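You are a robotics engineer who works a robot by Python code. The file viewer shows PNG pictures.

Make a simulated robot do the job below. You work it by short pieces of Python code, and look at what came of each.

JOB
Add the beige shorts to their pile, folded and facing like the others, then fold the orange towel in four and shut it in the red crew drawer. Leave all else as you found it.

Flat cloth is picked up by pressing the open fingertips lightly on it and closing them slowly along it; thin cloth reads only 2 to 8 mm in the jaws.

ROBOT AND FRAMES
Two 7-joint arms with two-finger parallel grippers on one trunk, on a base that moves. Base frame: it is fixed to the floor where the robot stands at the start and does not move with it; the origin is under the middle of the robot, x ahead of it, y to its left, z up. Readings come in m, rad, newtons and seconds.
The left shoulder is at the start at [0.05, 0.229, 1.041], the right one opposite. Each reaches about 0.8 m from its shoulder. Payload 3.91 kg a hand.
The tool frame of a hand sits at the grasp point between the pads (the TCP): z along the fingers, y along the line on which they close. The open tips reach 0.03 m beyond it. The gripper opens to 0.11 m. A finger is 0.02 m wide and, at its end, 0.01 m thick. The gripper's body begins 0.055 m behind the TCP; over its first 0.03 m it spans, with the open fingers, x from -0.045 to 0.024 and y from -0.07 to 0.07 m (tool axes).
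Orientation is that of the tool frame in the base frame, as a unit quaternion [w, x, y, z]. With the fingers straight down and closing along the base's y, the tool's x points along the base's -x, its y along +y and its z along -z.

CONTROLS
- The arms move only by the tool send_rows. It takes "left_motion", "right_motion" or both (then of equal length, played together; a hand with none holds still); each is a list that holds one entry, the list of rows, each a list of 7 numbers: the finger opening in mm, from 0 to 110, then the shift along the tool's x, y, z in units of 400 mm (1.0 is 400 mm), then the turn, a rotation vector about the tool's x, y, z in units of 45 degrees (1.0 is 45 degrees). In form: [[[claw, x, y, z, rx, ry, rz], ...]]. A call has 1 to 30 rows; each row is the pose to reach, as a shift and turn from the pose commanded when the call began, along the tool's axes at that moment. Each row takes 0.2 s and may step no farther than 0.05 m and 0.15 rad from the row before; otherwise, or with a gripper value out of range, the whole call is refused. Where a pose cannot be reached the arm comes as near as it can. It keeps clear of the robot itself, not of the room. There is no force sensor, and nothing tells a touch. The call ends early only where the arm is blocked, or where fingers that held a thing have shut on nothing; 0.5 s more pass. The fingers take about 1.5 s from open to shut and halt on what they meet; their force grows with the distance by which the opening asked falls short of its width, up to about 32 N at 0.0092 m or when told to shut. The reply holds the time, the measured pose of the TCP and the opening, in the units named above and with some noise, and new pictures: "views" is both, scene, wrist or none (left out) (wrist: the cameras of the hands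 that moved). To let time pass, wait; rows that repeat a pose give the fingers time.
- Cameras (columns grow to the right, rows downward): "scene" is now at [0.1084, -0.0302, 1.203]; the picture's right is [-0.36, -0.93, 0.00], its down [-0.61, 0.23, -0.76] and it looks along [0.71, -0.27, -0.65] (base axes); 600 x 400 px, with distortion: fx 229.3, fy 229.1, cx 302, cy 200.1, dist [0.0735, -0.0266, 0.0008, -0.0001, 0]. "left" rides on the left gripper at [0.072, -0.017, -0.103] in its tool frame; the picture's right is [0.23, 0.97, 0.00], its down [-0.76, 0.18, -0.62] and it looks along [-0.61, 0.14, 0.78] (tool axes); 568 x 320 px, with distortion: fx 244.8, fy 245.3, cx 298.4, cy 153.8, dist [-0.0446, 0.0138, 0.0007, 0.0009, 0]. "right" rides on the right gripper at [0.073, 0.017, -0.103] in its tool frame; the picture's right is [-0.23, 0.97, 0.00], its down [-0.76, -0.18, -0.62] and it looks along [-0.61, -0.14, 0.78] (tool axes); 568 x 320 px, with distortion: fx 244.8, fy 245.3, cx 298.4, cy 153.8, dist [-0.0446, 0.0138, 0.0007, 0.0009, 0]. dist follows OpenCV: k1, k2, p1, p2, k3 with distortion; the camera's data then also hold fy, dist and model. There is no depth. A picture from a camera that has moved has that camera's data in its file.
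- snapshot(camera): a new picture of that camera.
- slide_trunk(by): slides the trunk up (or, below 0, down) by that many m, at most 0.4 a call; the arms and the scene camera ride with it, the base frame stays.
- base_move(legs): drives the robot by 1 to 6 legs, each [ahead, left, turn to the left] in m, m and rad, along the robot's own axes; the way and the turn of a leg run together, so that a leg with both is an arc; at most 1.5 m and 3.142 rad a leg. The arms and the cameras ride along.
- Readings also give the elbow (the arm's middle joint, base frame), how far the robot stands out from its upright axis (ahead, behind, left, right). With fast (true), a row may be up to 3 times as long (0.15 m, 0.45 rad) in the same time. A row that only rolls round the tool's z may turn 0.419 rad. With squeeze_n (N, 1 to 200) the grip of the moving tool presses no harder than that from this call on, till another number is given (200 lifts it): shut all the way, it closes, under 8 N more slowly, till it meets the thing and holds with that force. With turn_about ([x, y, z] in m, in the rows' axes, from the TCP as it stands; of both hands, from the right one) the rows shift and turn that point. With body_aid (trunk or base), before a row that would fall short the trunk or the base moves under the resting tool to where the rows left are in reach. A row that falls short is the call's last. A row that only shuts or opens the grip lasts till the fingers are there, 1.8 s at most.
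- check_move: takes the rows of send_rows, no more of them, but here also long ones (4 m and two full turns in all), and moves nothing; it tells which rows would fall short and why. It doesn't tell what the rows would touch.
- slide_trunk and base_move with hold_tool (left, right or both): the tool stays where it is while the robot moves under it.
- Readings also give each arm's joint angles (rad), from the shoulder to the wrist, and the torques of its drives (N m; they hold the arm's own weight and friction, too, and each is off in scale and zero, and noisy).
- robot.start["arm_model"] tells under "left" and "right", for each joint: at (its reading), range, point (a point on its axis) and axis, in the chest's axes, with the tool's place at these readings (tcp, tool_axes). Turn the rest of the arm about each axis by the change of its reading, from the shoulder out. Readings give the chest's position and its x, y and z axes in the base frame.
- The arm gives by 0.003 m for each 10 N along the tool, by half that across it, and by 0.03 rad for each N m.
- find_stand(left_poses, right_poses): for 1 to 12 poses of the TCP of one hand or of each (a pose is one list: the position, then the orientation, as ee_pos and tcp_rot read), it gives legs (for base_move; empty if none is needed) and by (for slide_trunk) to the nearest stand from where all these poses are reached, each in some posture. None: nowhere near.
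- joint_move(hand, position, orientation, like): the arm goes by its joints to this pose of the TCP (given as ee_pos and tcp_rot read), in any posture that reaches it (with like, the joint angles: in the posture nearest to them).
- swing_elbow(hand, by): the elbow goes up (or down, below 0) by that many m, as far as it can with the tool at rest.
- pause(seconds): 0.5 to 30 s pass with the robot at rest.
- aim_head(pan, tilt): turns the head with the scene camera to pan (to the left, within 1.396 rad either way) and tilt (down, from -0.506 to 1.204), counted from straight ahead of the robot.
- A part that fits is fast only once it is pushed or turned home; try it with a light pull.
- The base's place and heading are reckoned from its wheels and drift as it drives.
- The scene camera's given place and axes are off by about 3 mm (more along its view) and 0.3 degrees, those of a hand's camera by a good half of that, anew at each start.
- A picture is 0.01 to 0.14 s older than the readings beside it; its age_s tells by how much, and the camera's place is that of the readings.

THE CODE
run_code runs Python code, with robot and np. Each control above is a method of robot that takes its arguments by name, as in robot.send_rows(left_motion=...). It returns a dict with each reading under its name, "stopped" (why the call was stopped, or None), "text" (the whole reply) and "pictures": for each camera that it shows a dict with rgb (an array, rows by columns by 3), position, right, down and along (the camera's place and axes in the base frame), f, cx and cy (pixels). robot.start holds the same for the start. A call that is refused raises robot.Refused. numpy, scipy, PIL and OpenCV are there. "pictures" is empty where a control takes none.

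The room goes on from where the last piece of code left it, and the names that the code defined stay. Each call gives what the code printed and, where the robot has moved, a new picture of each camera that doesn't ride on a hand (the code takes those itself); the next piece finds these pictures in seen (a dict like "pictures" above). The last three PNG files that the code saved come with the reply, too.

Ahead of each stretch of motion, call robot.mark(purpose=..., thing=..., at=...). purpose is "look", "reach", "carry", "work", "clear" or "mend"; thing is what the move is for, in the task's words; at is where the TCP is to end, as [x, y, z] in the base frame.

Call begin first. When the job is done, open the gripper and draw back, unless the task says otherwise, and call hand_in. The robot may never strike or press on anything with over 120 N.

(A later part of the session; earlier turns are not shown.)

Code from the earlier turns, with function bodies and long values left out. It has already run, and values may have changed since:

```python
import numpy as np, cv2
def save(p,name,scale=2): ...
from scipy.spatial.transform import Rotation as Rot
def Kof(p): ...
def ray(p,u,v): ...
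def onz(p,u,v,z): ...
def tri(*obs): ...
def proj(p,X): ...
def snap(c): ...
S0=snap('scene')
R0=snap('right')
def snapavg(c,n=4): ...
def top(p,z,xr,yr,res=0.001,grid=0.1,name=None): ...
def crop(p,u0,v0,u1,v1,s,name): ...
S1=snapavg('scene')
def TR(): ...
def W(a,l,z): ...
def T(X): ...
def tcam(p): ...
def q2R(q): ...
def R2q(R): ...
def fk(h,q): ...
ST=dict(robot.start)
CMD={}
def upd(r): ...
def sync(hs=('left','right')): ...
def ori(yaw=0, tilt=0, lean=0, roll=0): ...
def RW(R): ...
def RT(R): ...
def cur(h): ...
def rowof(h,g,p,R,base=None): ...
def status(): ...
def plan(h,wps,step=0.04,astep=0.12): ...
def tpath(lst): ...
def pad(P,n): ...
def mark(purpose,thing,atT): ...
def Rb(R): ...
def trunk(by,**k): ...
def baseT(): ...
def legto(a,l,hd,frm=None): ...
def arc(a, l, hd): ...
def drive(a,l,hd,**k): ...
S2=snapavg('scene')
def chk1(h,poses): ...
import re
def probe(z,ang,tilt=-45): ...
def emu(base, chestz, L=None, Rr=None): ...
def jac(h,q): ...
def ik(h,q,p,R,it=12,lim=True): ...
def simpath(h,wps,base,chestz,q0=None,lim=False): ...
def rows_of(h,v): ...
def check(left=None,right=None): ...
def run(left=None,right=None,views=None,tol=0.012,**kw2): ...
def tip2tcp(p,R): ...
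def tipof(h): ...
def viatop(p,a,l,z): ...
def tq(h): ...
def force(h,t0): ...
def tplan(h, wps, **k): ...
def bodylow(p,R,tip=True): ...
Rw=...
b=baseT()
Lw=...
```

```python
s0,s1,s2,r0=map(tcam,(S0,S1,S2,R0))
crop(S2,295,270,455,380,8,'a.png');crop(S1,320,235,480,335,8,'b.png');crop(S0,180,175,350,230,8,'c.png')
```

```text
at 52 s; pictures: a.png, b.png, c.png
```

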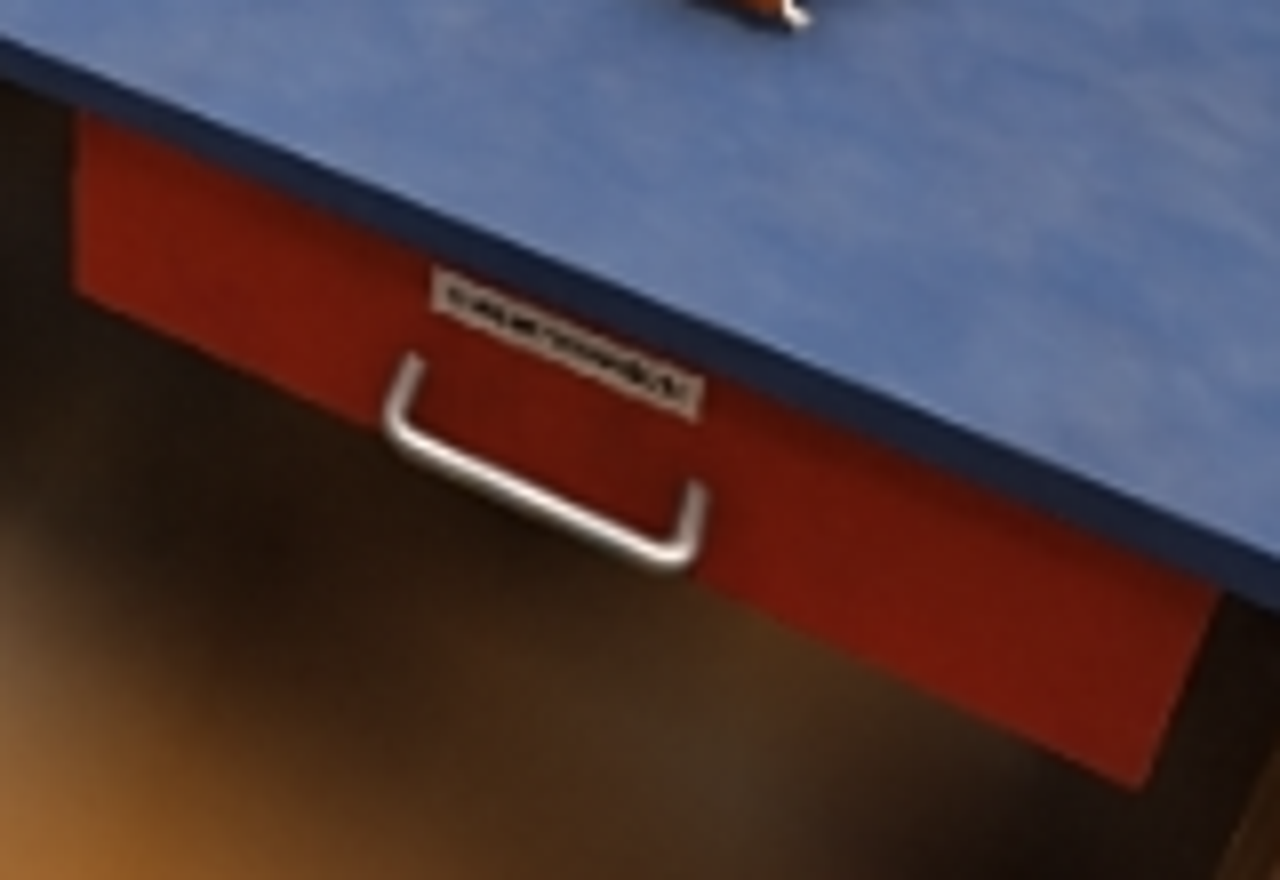

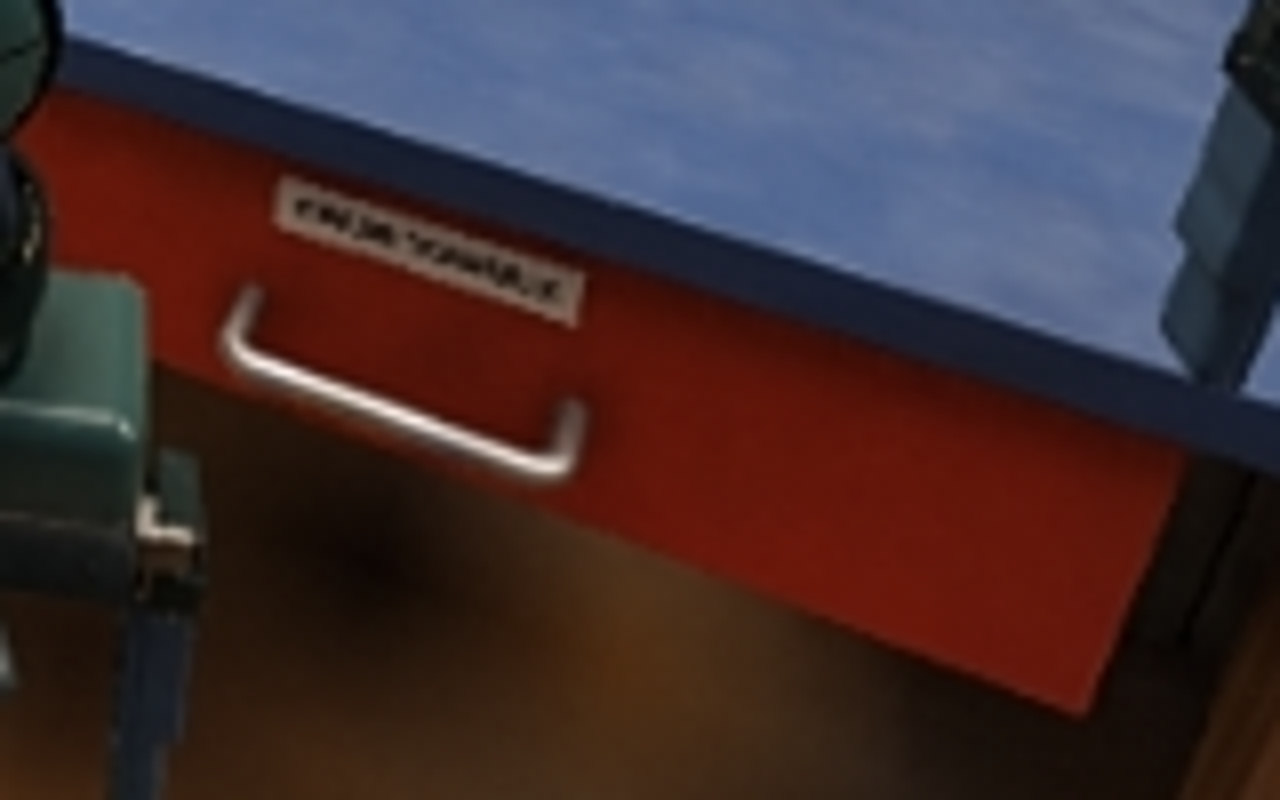

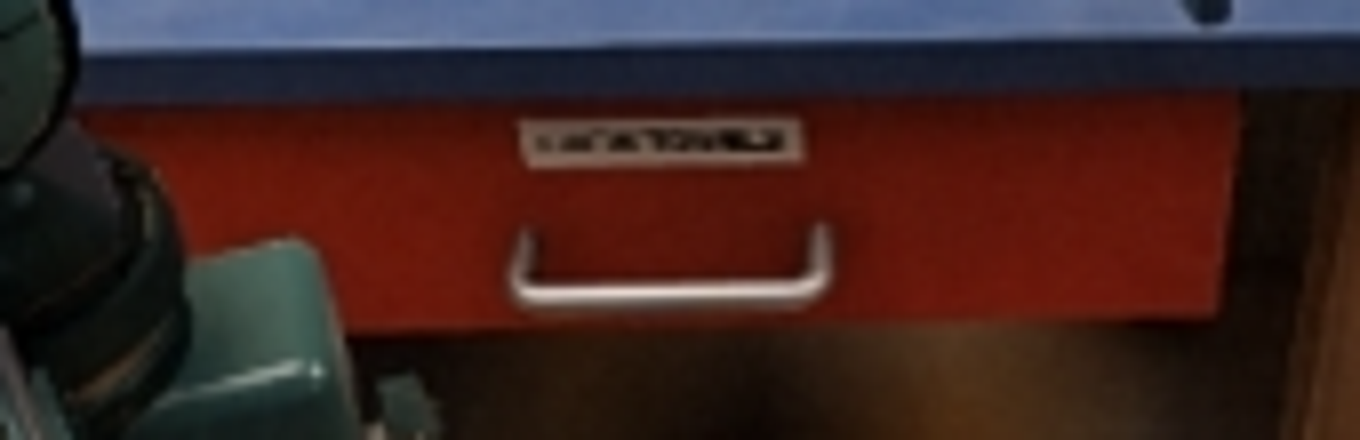

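```python
def cp(p,u0,v0,s): return lambda x,y:(p,u0+(x+.5)/s-.5,v0+(y+.5)/s-.5)
A=cp(s2,295,270,8);B=cp(s1,320,235,8);C=cp(s0,180,175,8);D=cp(r0,0,0,2)
print('handle left bend',tri(A(398,428),B(235,350),C(524,291),D(974,217)))
print('handle right bend',tri(A(678,556),B(560,466),C(816,287)))
print('left foot',tri(A(413,360),B(252,295),C(527,235)))
print('right foot',tri(A(695,490),B(572,408),C(821,230)))
print('lower right',tri(A(1138,793),B(1083,717),C(1217,315),D(602,195)))
print('lower left',tri(A(78,290),D(1088,241)))
print(emu((-0.195,0.67,0),1.08,[((0.115,0.54,0.92),ori(0,0,10)),(tip2tcp((0.11,0.55,0.822),ori(0,10,25)),ori(0,10,25))]))
print(emu((-0.195,0.65,0),1.08,[((0.115,0.54,0.92),ori(0,0,10)),(tip2tcp((0.11,0.55,0.822),ori(0,10,35)),ori(0,10,35))]))
```

```text
handle left bend (array([-0.0227,  0.4058,  0.6975]), [0.0012, 0.0014, 0.0022, 0.0031])
handle right bend (array([-0.0196,  0.2902,  0.6963]), [0.0019, 0.0008, 0.0012])
left foot (array([0.0147, 0.4109, 0.6947]), [0.001, 0.0014, 0.002])
right foot (array([0.0097, 0.2896, 0.699 ]), [0.0015, 0.0011, 0.0023])
lower right (array([0.0114, 0.1204, 0.6441]), [0.0019, 0.0008, 0.0024, 0.0007])
lower left (array([0.0129, 0.5793, 0.6414]), [0.0018, 0.0018])
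left hand would fall short: row 2 (row 2: joint 2, 6 at its end (1 is at the shoulder); short by 0.005 m and 0.017 rad; the last pose is in reach with the trunk moved by 0.05 m; with body_aid the robot looks for a place from which the rows are in reach)
left hand would fall short: row 2 (row 2: joint 2, 6 at its end (1 is at the shoulder); short by 0.016 m and 0.105 rad; no clear posture reaches the last pose from here; it does with the base -0.071 m ahead and -0.071 to the left; it does with the tool turned by [-0.227, 0.105, -0.035] rad about the base axes; with body_aid the robot looks for a place from which the rows are in reach)
at 52 s; pictures: scene
```

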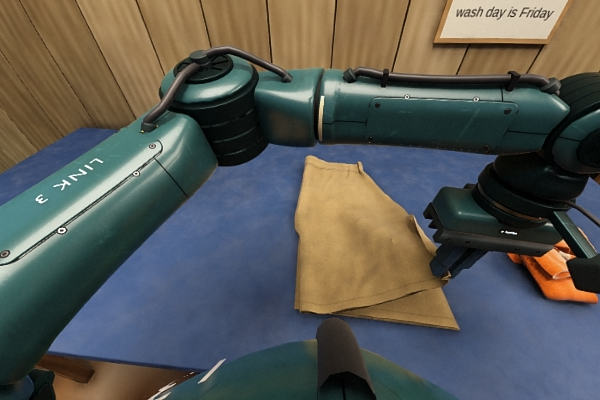

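```python
mark('work','beige shorts',(0.11,0.55,0.845))
drive(-0.197,0.665,0,hold_tool='left')
print(tipof('left'))
Lw=tplan('left',[((0.112,0.578,0.88),ori(0,0,12),0,4),((0.109,0.556,0.835),ori(0,0,20),0,4),((0.11,0.553,0.818),ori(0,0,22),0,2)])
if check(Lw): r=run(Lw)
status()
save(snapavg('left'),'a.png');s7=tcam(snapavg('scene'));save(s7,'c.png')
```

```text
None [-0.197   0.6672  0.0027]
[0.1185 0.6086 0.94  ]
10 rows: every row is in reach
left T [0.1099 0.5416 0.8458] err [-0.1 -0.2 -0. ] w 0.0063 z [ 0.    0.37 -0.93] y [-0.    0.93  0.37] q [ 1.59 -0.38 -1.78  1.35  1.69 -1.75  1.72] elb [0.13 0.76 1.08]
right T [0.3516 0.2329 0.9888] err [-0.2 -0.4 -0.2] w 0.0696 z [ 0.26  0.08 -0.96] y [ 0.01 -1.   -0.08] q [ 1.38  1.04 -0.96  1.31 -1.76  1.7   0.21] elb [0.03 0.18 1.06]
base T [-0.1969  0.6671] hd 0.2 chest z 1.0798 out [0.62, 0.3, 0.3, 0.55] t 56.6 stopped None
at 57 s; pictures: scene, a.png, c.png
```

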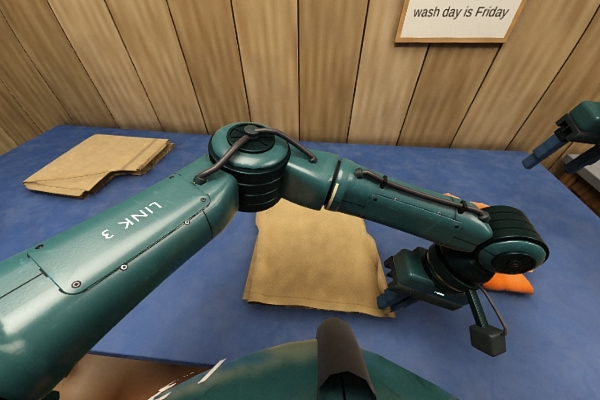

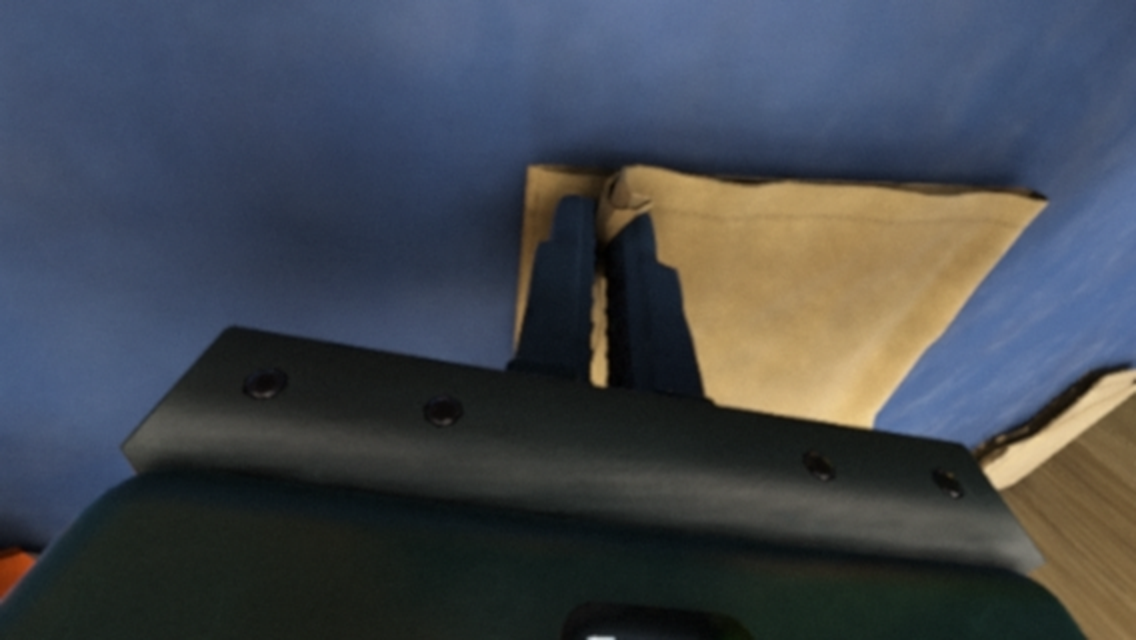

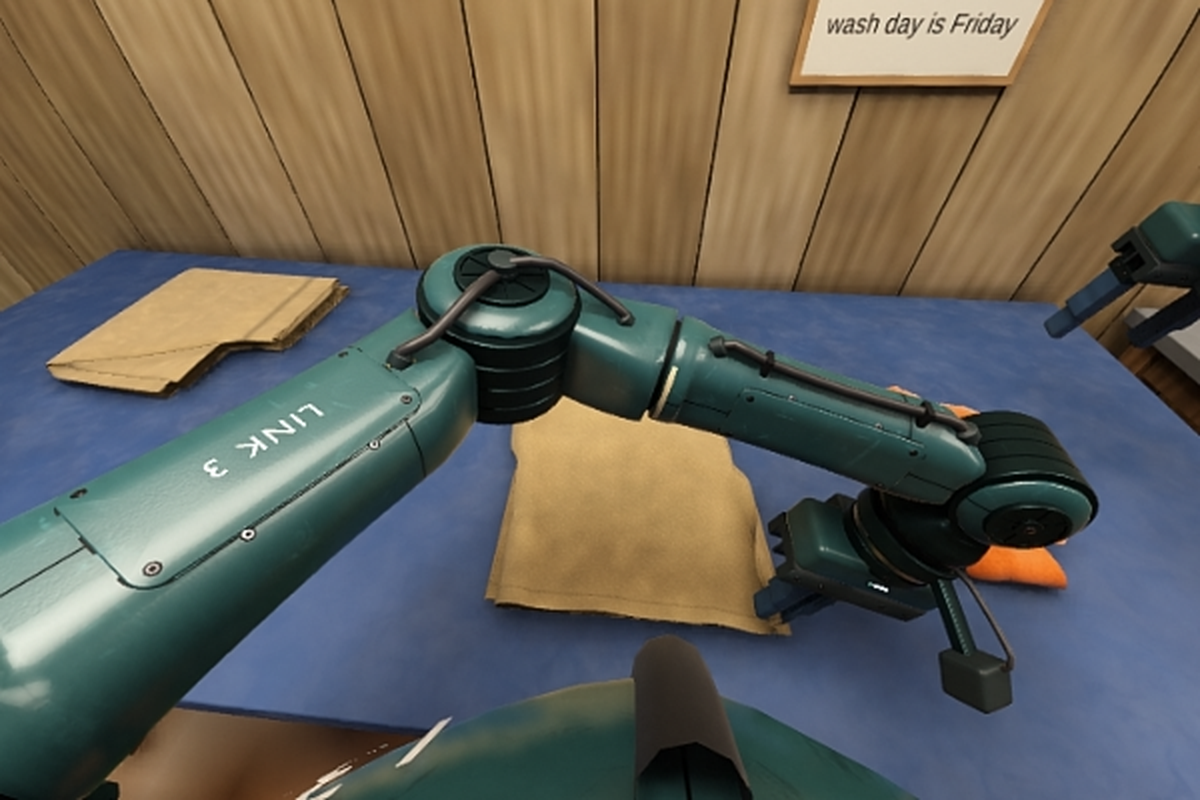

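```python
mark('clear','beige shorts',(0.25,0.95,0.95))
Lw=tplan('left',[((0.11,0.548,0.817),ori(0,0,18),16,2),((0.11,0.535,0.814),ori(0,0,12),22,2),((0.11,0.512,0.813),ori(0,0,6),22,3),((0.11,0.505,0.83),ori(0,0,4),26,1),((0.13,0.53,0.89),ori(0,0,0),40,2),((0.19,0.75,0.94),ori(35,0,0),55,6),((0.25,0.98,0.93),ori(80,0,0),60,7)])
if check(Lw): r=run(Lw)
status()
s7=tcam(snapavg('scene',8));save(s7,'c.png');top(s7,0.812,(0.04,0.66),(0.45,1.0),res=0.0006,name='a.png',grid=0.05)
```

```text
23 rows: every row is in reach
left T [0.2499 0.9802 0.9605] err [-0.1  0.2  0.5] w 0.0581 z [ 0.    0.01 -1.  ] y [-0.99  0.17 -0.  ] q [ 1.74  1.08 -1.55  1.8   1.68 -1.71  2.13] elb [0.01 1.16 1.11]
right T [0.3515 0.2328 0.9888] err [-0.2 -0.5 -0.2] w 0.0696 z [ 0.26  0.08 -0.96] y [ 0.01 -1.   -0.08] q [ 1.38  1.04 -0.96  1.31 -1.76  1.7   0.21] elb [0.03 0.18 1.06]
base T [-0.197   0.6671] hd 0.2 chest z 1.0796 out [0.62, 0.3, 0.56, 0.55] t 61.9 stopped None
at 62 s; pictures: scene, c.png, a.png
```

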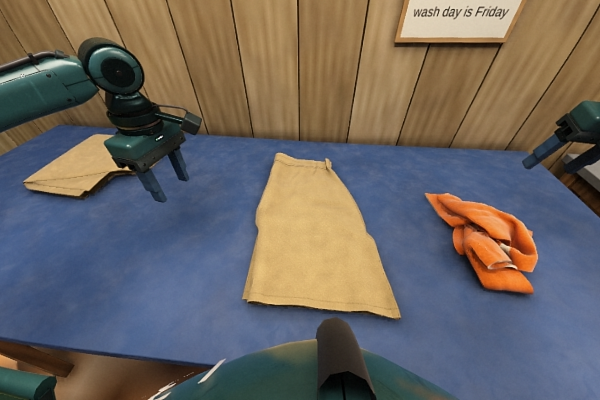

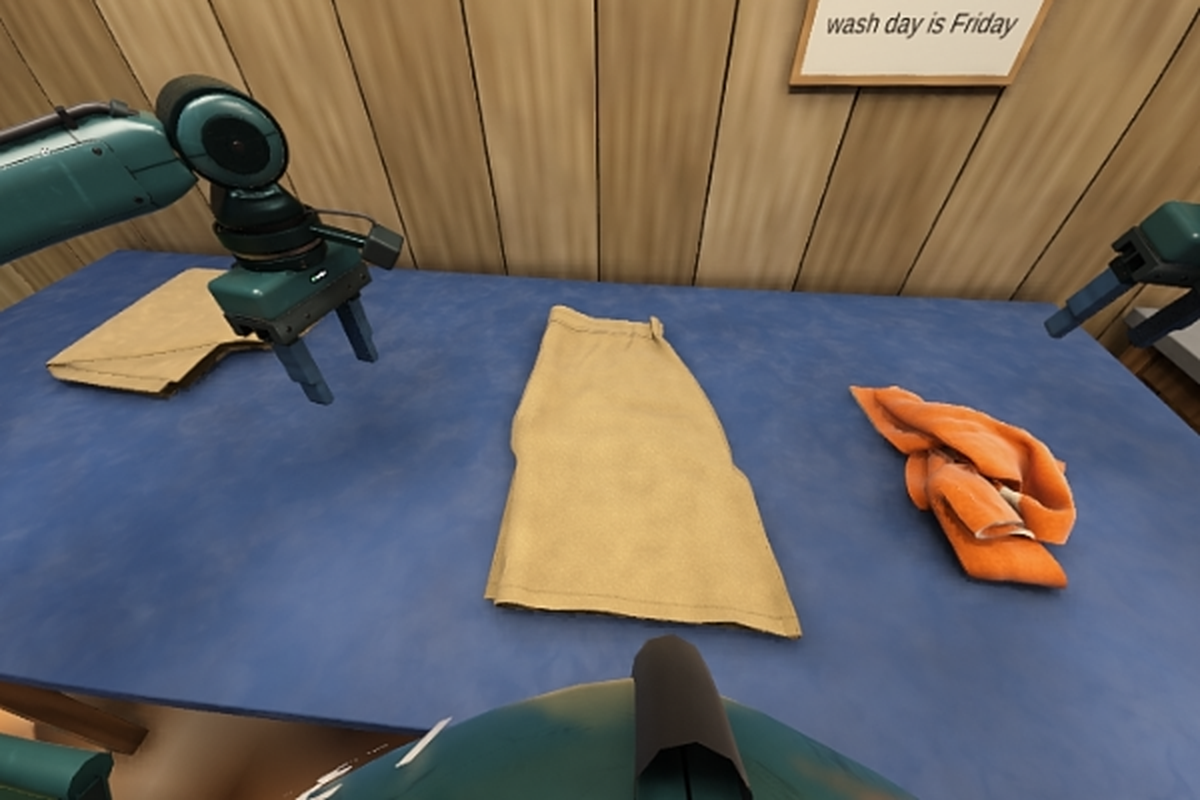

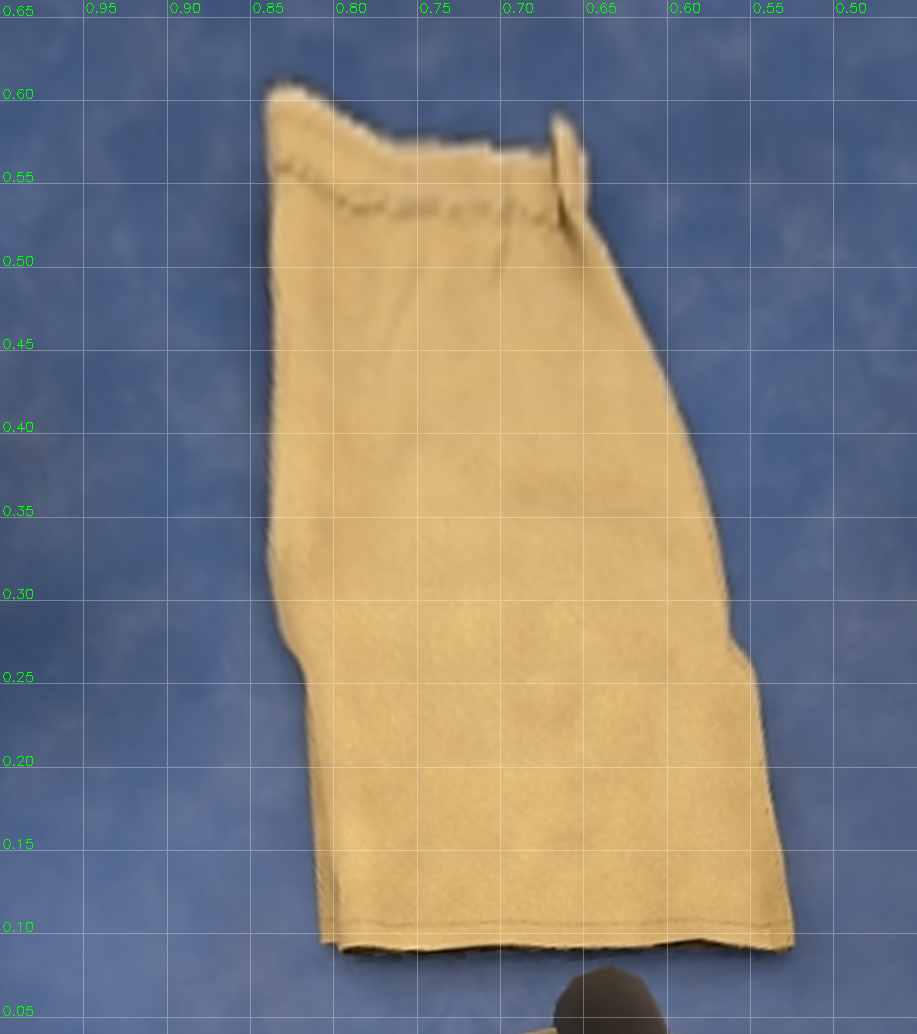

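```python
def emu2(seq):
    # seq: list of (base(a,l,deg), chestz, (tipL,RL), (tipR,RR))
    b=baseT();P={'left':[],'right':[]}
    for base,cz,Lp,Rp in seq:
        dz=ST['chest position'][2]-cz;Rz=Rot.from_euler('z',b[2]-np.radians(base[2]))
        for h,(p,R) in(('left',Lp),('right',Rp)):
            p2=Rz.apply(tip2tcp(p,R)-[base[0],base[1],0])+[b[0],b[1],dz]
            P[h].append((W(*p2),RW(Rz*R),20))
    t=robot.check_move(**{h+'_motion':[rows_of(h,v)] for h,v in P.items()})['text']
    return re.sub(r'; (no clear|another|the last pose|it does|with body)[^)]*\)',')',t).replace('\n',' | ')
b0=(-0.197,0.667,0);b1=(-0.19,1.2,0)
for flipL in [0,180]:
  for l0,cz,tL,lnL,tR,lnR in [(1.2,1.12,45,-15,25,30),(1.25,1.12,45,-20,30,20),(1.33,1.12,45,-20,30,15),(1.33,1.12,45,-25,40,0)]:
    b1=(-0.19,l0,0);bs=(-0.19,l0-0.1,0)
    seq=[(b0,1.08,((0.28,0.9,0.9),ori(90 if flipL==0 else 0)),((0.3,0.45,0.9),ori(225))),
     (b0,1.08,((0.3,0.80,0.81),ori(90,0,0,flipL)),((0.3,0.60,0.81),ori(90,15,0,180))),
     (b0,1.12,((0.3,0.80,1.1),ori(90,0,0,flipL)),((0.3,0.60,1.1),ori(90,15,0,180))),
     (b0,1.12,((0.42,0.80,1.12),ori(45,25,-10,flipL)),((0.28,0.66,1.12),ori(45,20,20,180))),
     (bs,cz,((0.56,1.25,1.1),ori(0,tL,lnL,flipL)),((0.365,1.25,1.1),ori(0,tR,30,180))),
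     (b1,cz,((0.56,1.4,0.94),ori(0,tL,lnL,flipL)),((0.365,1.4,0.94),ori(0,tR,lnR,180))),
     (b1,cz,((0.56,1.485,0.85),ori(0,tL,lnL,flipL)),((0.365,1.485,0.85),ori(0,tR,lnR,180)))]
    try: print(flipL,l0,tL,lnL,tR,lnR,emu2(seq))
    except robot.Refused as e: print('ref',e)
```

```text
0 1.2 45 -15 25 30 right hand would fall short: row 7 (row 7: joint 2 at its end (1 is at the shoulder); short by 0.011 m and 0.0 rad)
0 1.25 45 -20 30 20 every row is in reach
0 1.33 45 -20 30 15 every row is in reach
0 1.33 45 -25 40 0 every row is in reach
180 1.2 45 -15 25 30 right hand would fall short: row 7 (row 7: joint 2 at its end (1 is at the shoulder); short by 0.011 m and 0.0 rad)
180 1.25 45 -20 30 20 every row is in reach
180 1.33 45 -20 30 15 every row is in reach
180 1.33 45 -25 40 0 every row is in reach
at 62 s; pictures: scene
```

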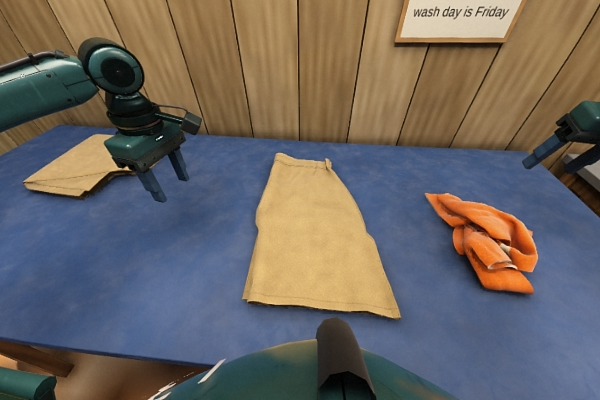

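```python
mark('reach','beige shorts',(0.30,0.795,0.84))
RL=ori(90);RR=ori(90,15,0,180)
Lw=tplan('left',[((0.29,0.83,0.88),RL,64,9),((0.30,0.795,0.85),RL,64,5),((0.30,0.795,0.822),RL,64,2),((0.30,0.795,0.812),RL,64,2)])
Rw=tplan('right',[((0.315,0.50,0.90),ori(250,0,0),64,10),((0.30,0.598,0.85),RR,64,4),((0.30,0.598,0.824),RR,64,2),((0.30,0.598,0.814),RR,64,2)])
if check(Lw,Rw): r=run(Lw,Rw)
status()
save(snapavg('left'),'a.png');save(snapavg('right'),'b.png')
```

```text
18 rows: every row is in reach
left T [0.3004 0.7947 0.8427] err [ 0.4 -0.3  0.7] w 0.0633 z [-0.  0. -1.] y [-1. -0.  0.] q [ 1.53  0.54 -1.66  1.56  1.54 -1.46  2.6 ] elb [0.13 1.04 1.07]
right T [0.2999 0.5903 0.8432] err [-0.1  0.1  0.2] w 0.0637 z [ 0.    0.26 -0.97] y [ 1. -0.  0.] q [ 1.26  0.52 -1.3   1.57 -1.7   1.46 -0.57] elb [0.12 0.3  1.  ]
base T [-0.1969  0.6671] hd 0.2 chest z 1.0798 out [0.55, 0.3, 0.43, 0.44] t 66.2 stopped None
at 66 s; pictures: scene, a.png, b.png
```

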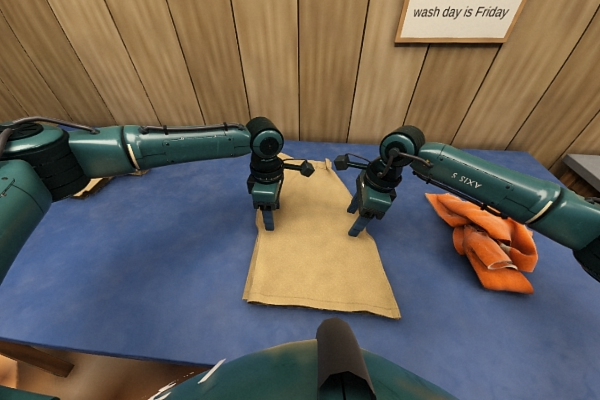

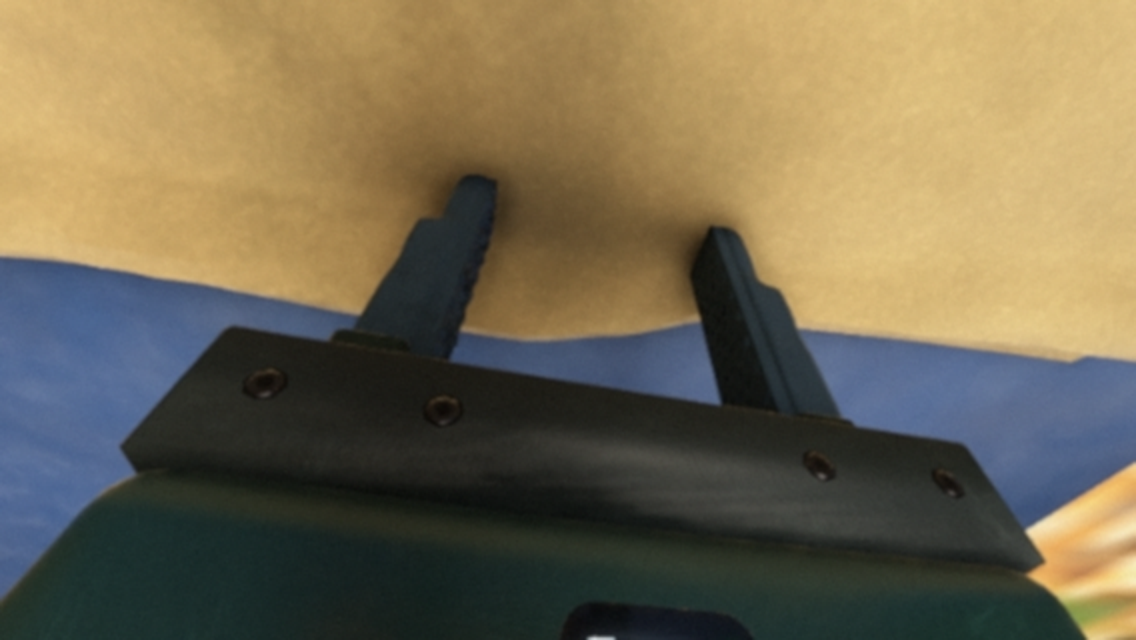

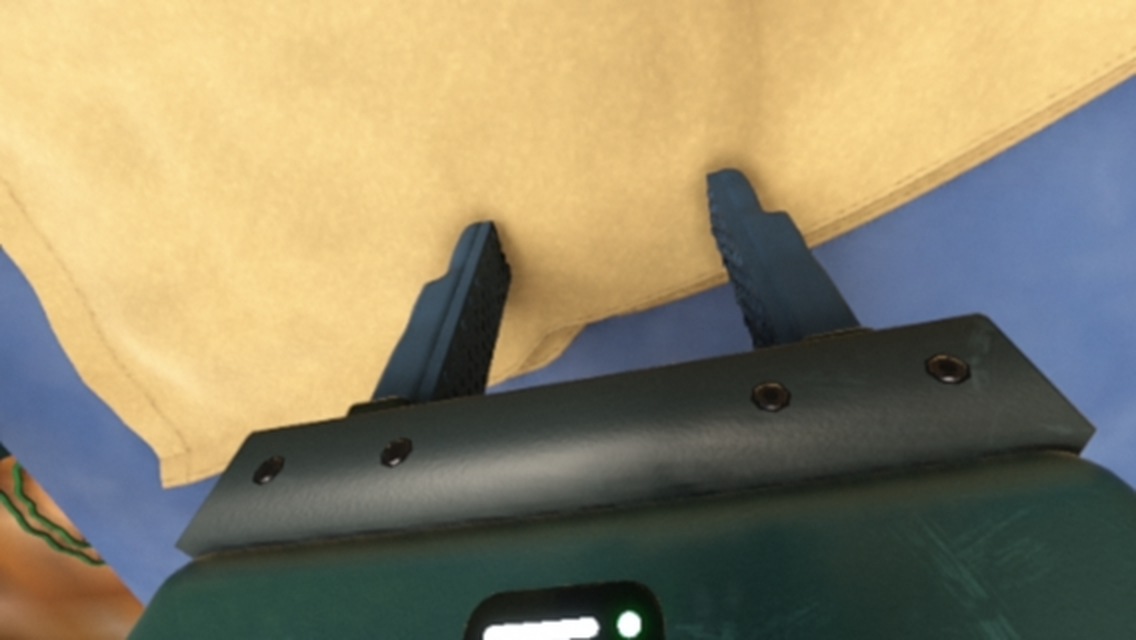

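```python
mark('work','beige shorts',(0.30,0.795,0.838))
r=run(tplan('left',[((0.30,0.795,0.8065),RL,64,2)]),tplan('right',[((0.30,0.598,0.8065),RR,64,2)]));status()
eL=ST['left_ee_pos'][2]-CMD['left'][0][2];eR=ST['right_ee_pos'][2]-CMD['right'][0][2]
zL=0.8065+eL-0.0035;zR=0.8065+eR-0.0035
print(zL,zR)
if eL>0.001 and eR>0.001:
    r=run(tplan('left',[((0.30,0.795,zL),RL,60,1),((0.30,0.795,zL),RL,20,10),(None,None,0,1)]),tplan('right',[((0.30,0.598,zR),RR,60,1),((0.30,0.598,zR),RR,20,10),(None,None,0,1)]));status()
save(snapavg('left'),'a.png');save(snapavg('right'),'b.png');save(snapavg('scene'),'c.png')
```

```text
left T [0.3004 0.7945 0.8398] err [ 0.4 -0.5  3.3] w 0.063 z [ 0.  0. -1.] y [-1. -0. -0.] q [ 1.54  0.53 -1.68  1.56  1.54 -1.44  2.6 ] elb [0.13 1.04 1.07]
right T [0.2996 0.5903 0.8367] err [-0.4  0.1  1.2] w 0.0637 z [ 0.    0.26 -0.97] y [ 1. -0.  0.] q [ 1.25  0.52 -1.3   1.57 -1.71  1.45 -0.58] elb [0.12 0.3  1.  ]
base T [-0.197   0.6671] hd 0.2 chest z 1.0801 out [0.55, 0.3, 0.43, 0.44] t 66.9 stopped None
0.8063 0.804222225211328
left T [0.2993 0.7943 0.8399] err [-0.7 -0.7  3.6] w 0.0112 z [ 0.  0. -1.] y [-1. -0. -0.] q [ 1.54  0.54 -1.68  1.57  1.54 -1.44  2.6 ] elb [0.13 1.04 1.07]
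right T [0.2997 0.5908 0.8363] err [-0.3  0.5  3.1] w 0.0084 z [ 0.    0.27 -0.96] y [ 1. -0.  0.] q [ 1.24  0.53 -1.3   1.57 -1.71  1.44 -0.58] elb [0.12 0.3  1.  ]
base T [-0.1969  0.6671] hd 0.2 chest z 1.0799 out [0.55, 0.3, 0.43, 0.44] t 72.0 stopped None
at 72 s; pictures: scene, a.png, b.png, c.png
```

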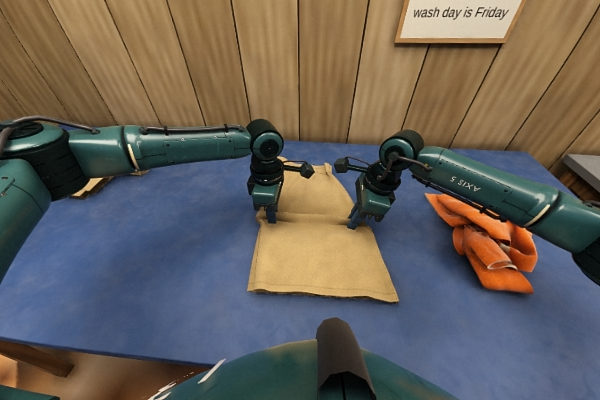

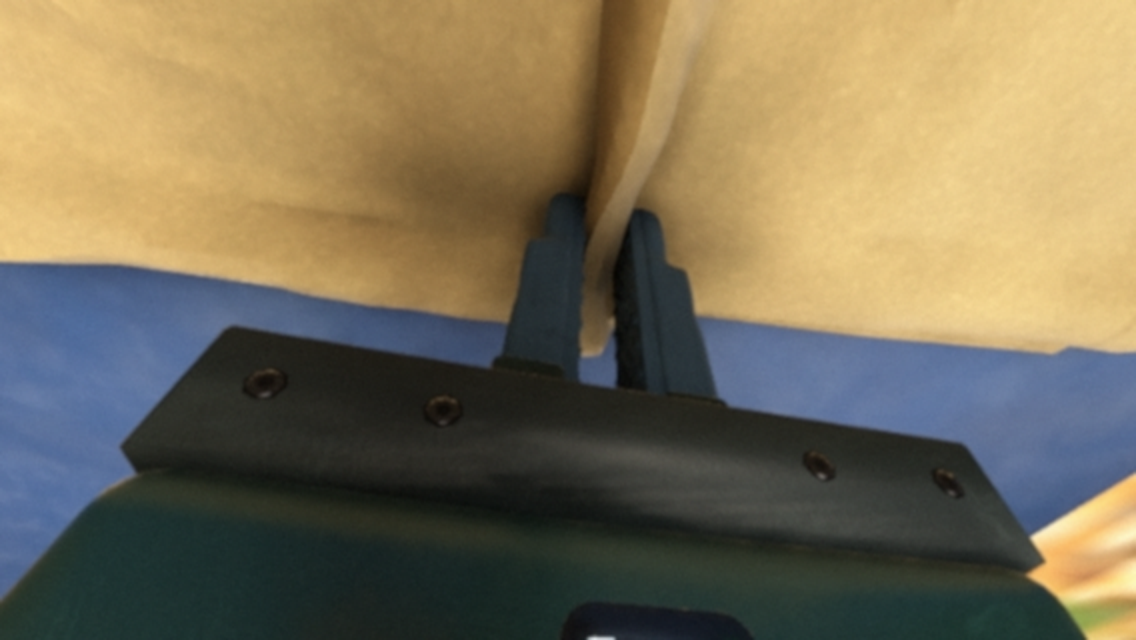

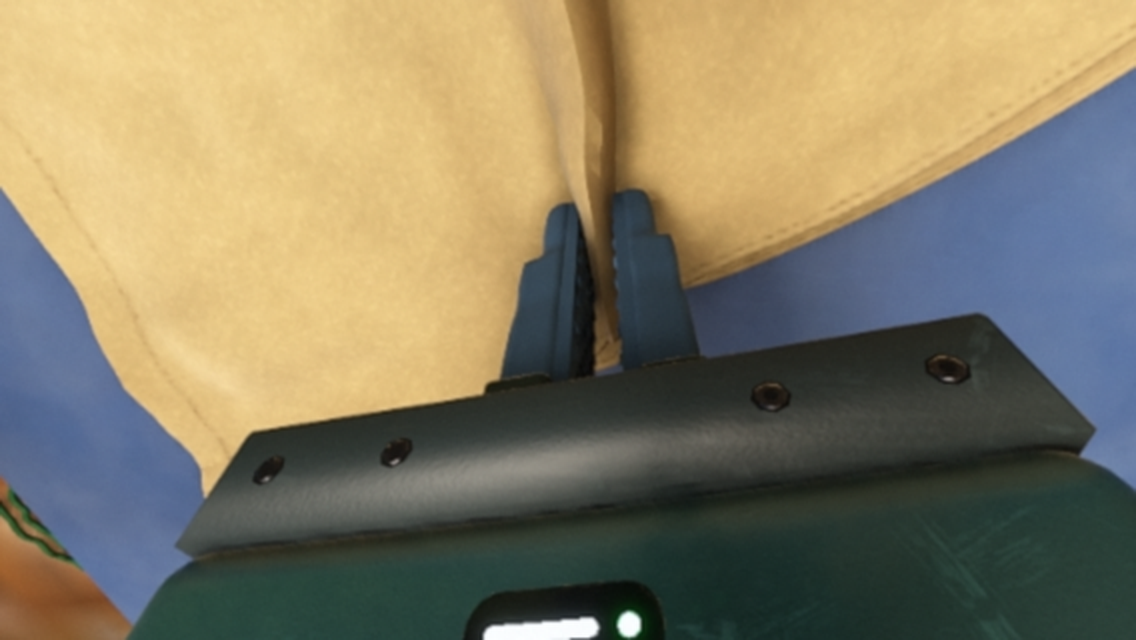

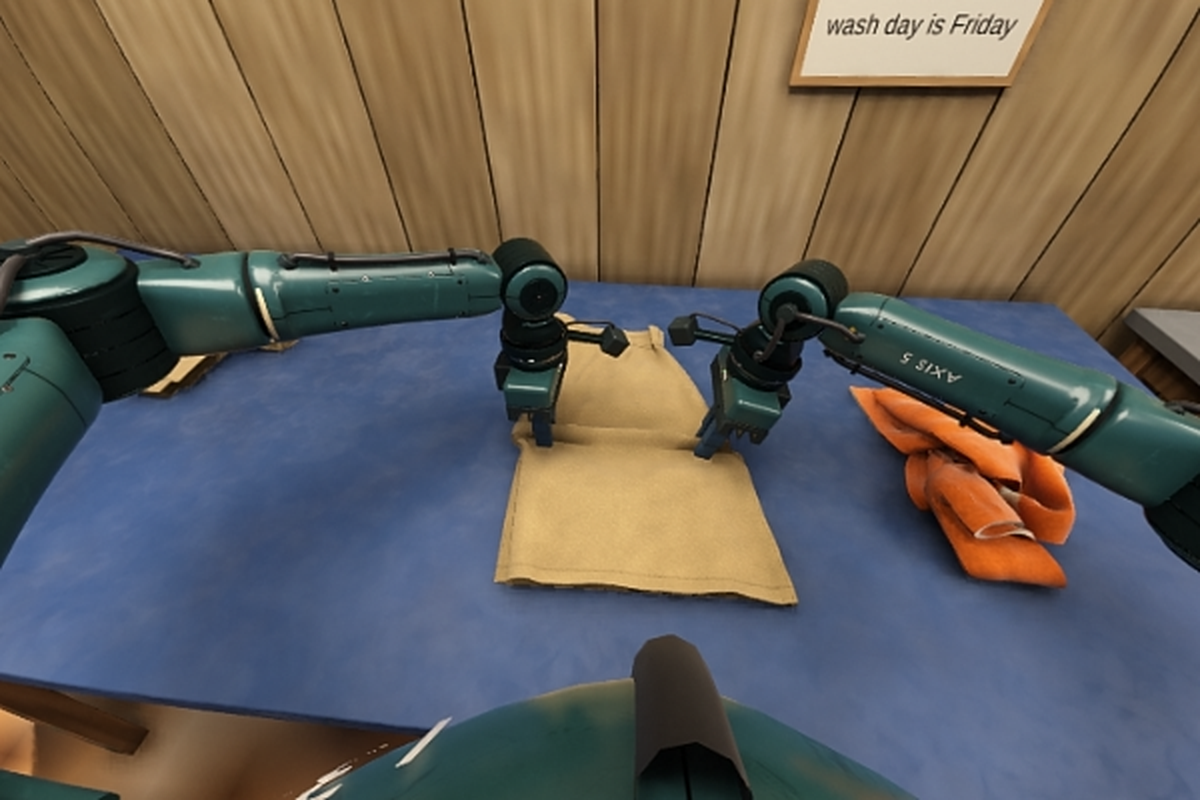

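```python
mark('carry','beige shorts',(0.30,0.795,0.96))
r=run(tplan('left',[((0.30,0.795,0.84),RL,0,3),((0.30,0.795,0.93),RL,0,5)]),tplan('right',[((0.30,0.598,0.838),RR,0,3),((0.30,0.598,0.928),RR,0,5)]));status()
save(snapavg('left'),'a.png');save(snapavg('right'),'b.png');crop(snapavg('scene'),200,120,450,330,5,'c.png')
```

```text
left T [0.2994 0.7945 0.9603] err [-0.6 -0.5  0.3] w 0.0077 z [ 0.  0. -1.] y [-1.  0. -0.] q [ 1.73  0.54 -1.57  1.56  1.7  -1.65  2.59] elb [0.13 1.04 1.12]
right T [0.3    0.5901 0.9574] err [-0.  -0.1  0.4] w 0.0084 z [-0.    0.26 -0.96] y [ 1. -0. -0.] q [ 1.44  0.51 -1.2   1.57 -1.55  1.65 -0.52] elb [0.13 0.31 1.05]
base T [-0.197   0.6671] hd 0.2 chest z 1.0801 out [0.55, 0.3, 0.43, 0.43] t 73.9 stopped None
at 74 s; pictures: scene, a.png, b.png, c.png
```

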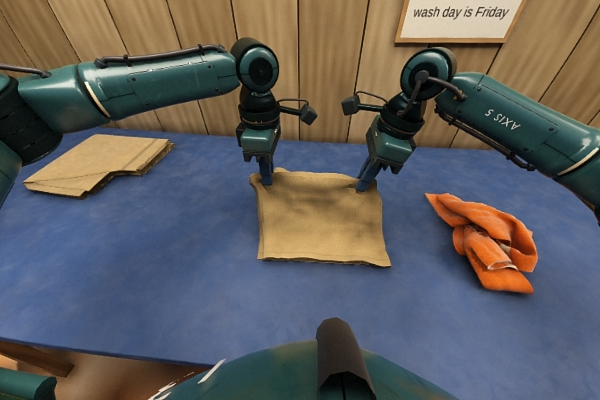

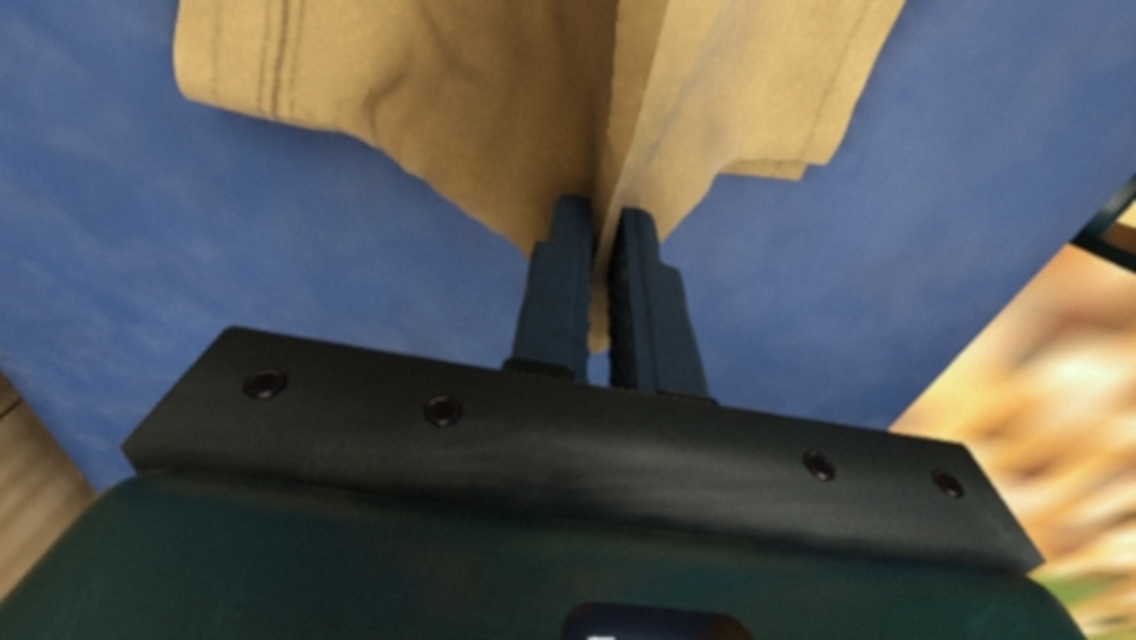

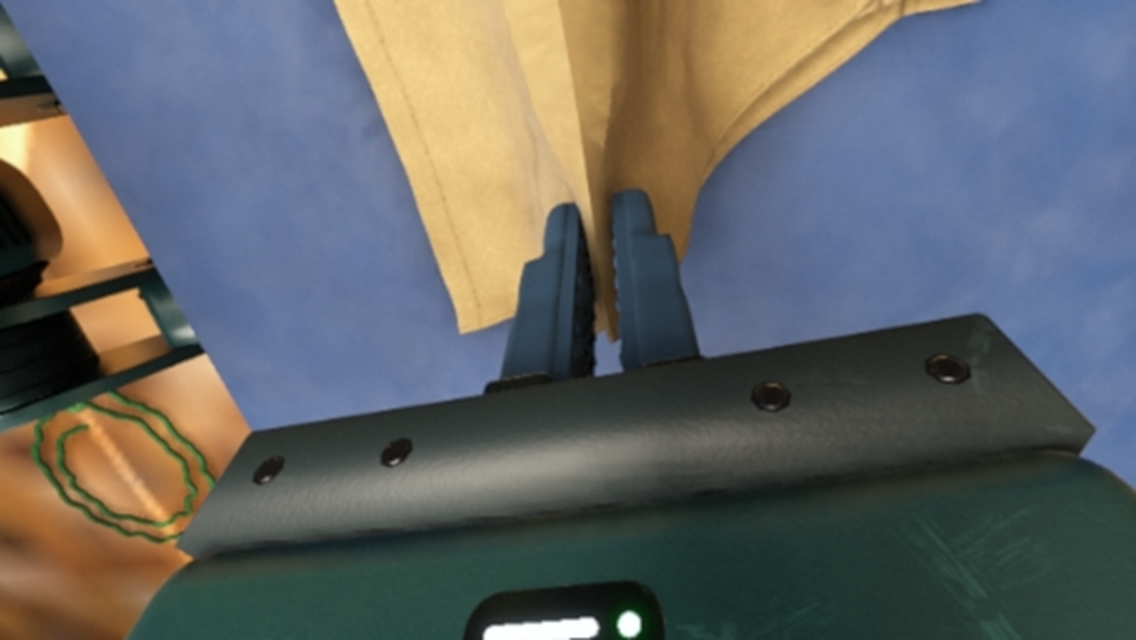

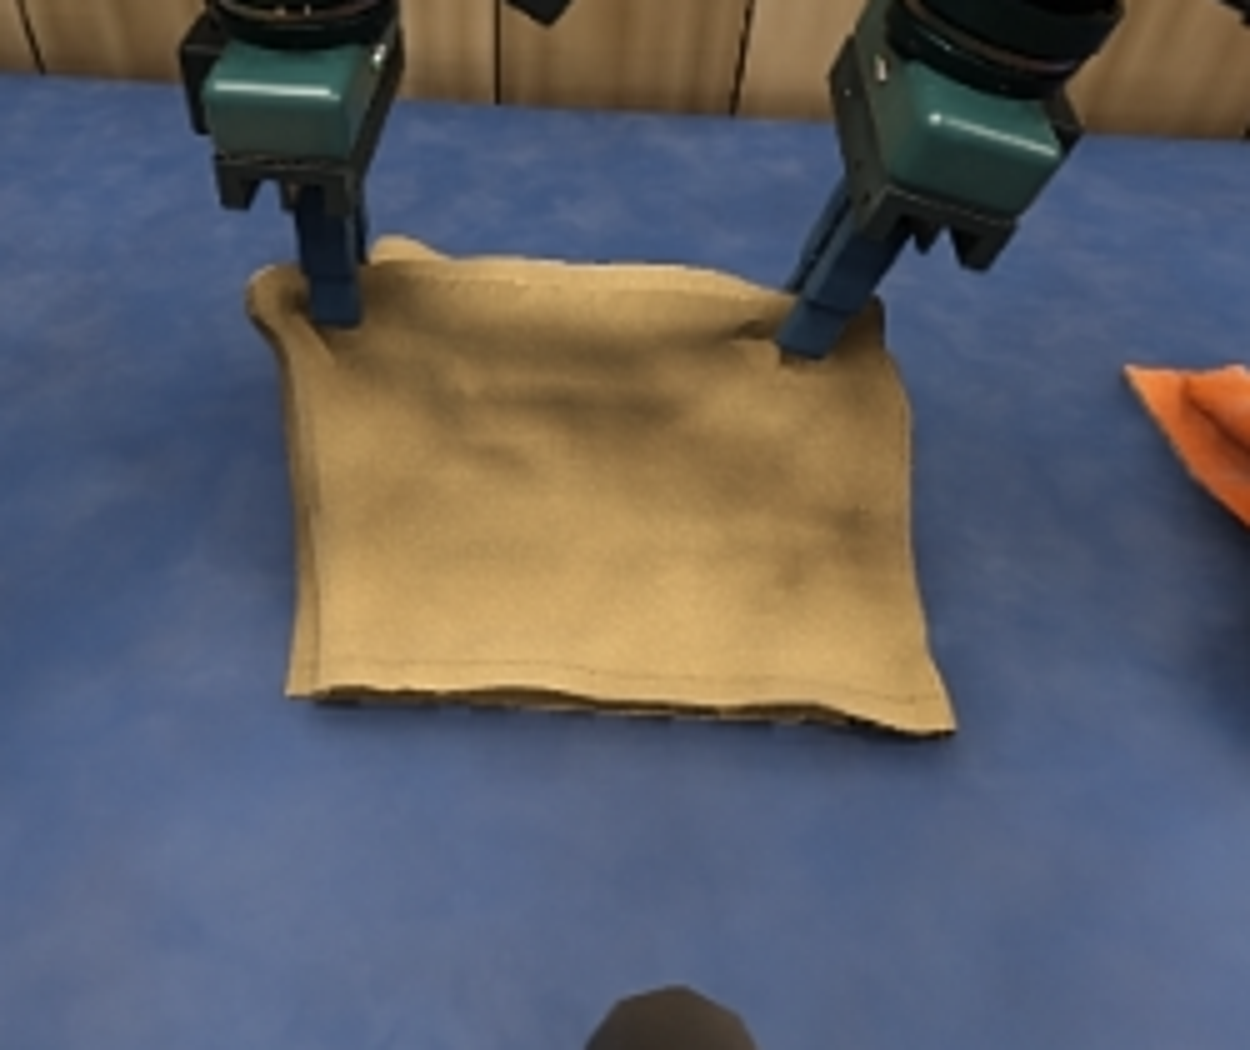

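```python
r3=tcam(snap('right'));print('green loop on floor',onz(r3,60,235,0),onz(r3,20,220,0),onz(r3,100,260,0))
def pair(c,ang,z,tL,lnL,tR,lnR,d=0.197):
    # c: centre; ang: yaw of the line from right to left hand (90 = along +l, 0 = along +a)
    u=np.array([np.cos(np.radians(ang)),np.sin(np.radians(ang))])*d/2
    return (np.r_[np.array(c)+u,z],ori(ang,tL,lnL)),(np.r_[np.array(c)-u,z-0.002],ori(ang,tR,lnR,180))
b0=tuple(baseT()[:2])+(0,);b1=(-0.19,1.17,0);b2=(-0.19,1.26,0)
for cz in [1.11,1.14]:
    seq=[(b0,cz,*pair((0.3,0.697),90,1.08,0,0,15,0)),(b0,cz,*pair((0.37,0.70),45,1.09,20,-8,20,12)),(b0,cz,*pair((0.462,0.70),0,1.09,45,-15,25,20)),
      (b1,cz,*pair((0.462,1.26),0,1.01,43,-15,25,20)),(b1,cz,*pair((0.462,1.39),0,0.88,42,-20,25,18)),(b2,cz,*pair((0.462,1.48),0,0.848,40,-25,25,18))]
    print(cz,emu2(seq))
```

```text
green loop on floor [-1.4521 -0.0621  0.    ] [-1.6474  0.09    0.    ] [-1.2979 -0.2987  0.    ]
1.11 every row is in reach
1.14 every row is in reach
at 74 s; pictures: scene
```

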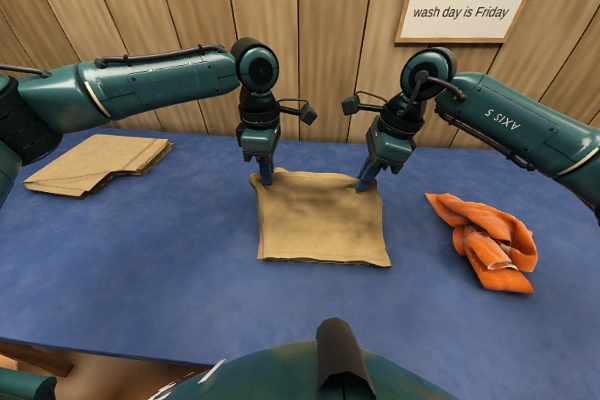

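```python
def pairpath(keys,ns,g=0):
    Lw=[];Rw=[]
    for k0,k1,n in zip(keys[:-1],keys[1:],ns):
        for i in range(1,n+1):
            k=np.array(k0,float)+(np.array(k1,float)-np.array(k0,float))*i/n
            (pl,Rl),(pr,Rr)=pair(k[:2],*k[2:])
            Lw.append((W(*tip2tcp(pl,Rl)),RW(Rl),g));Rw.append((W(*tip2tcp(pr,Rr)),RW(Rr),g))
    return Lw,Rw
mark('carry','beige shorts',(0.54,0.70,1.11))
trunk(0.04)
keys=[(0.3,0.6965,90,0.97,0,0,15,0),(0.3,0.6965,90,1.06,0,0,15,0),(0.33,0.70,70,1.095,8,-3,17,5),(0.462,0.70,0,1.095,44,-15,25,20)]
Lw,Rw=pairpath(keys,[4,5,16])
if check(Lw,Rw): r=run(Lw,Rw)
status();s8=tcam(snapavg('scene'));save(s8,'c.png')
```

```text
25 rows: every row is in reach
left T [0.5392 0.7068 1.1151] err [-0.5  1.2 -0.7] w 0.007 z [ 0.69 -0.19 -0.7 ] y [ 0.    0.97 -0.26] q [ 1.78  0.05 -1.53  0.65  1.38 -1.03  0.76] elb [0.16 0.89 1.19]
right T [0.3525 0.6913 1.1177] err [ 1.7  0.6 -0.8] w 0.0077 z [ 0.43  0.3  -0.85] y [-0.01 -0.94 -0.34] q [ 1.75  0.27 -1.3   1.43 -1.73  1.44  1.26] elb [0.15 0.38 1.18]
base T [-0.1969  0.6671] hd 0.2 chest z 1.1197 out [0.76, 0.3, 0.3, 0.36] t 81.1 stopped None
at 82 s; pictures: scene, c.png
```

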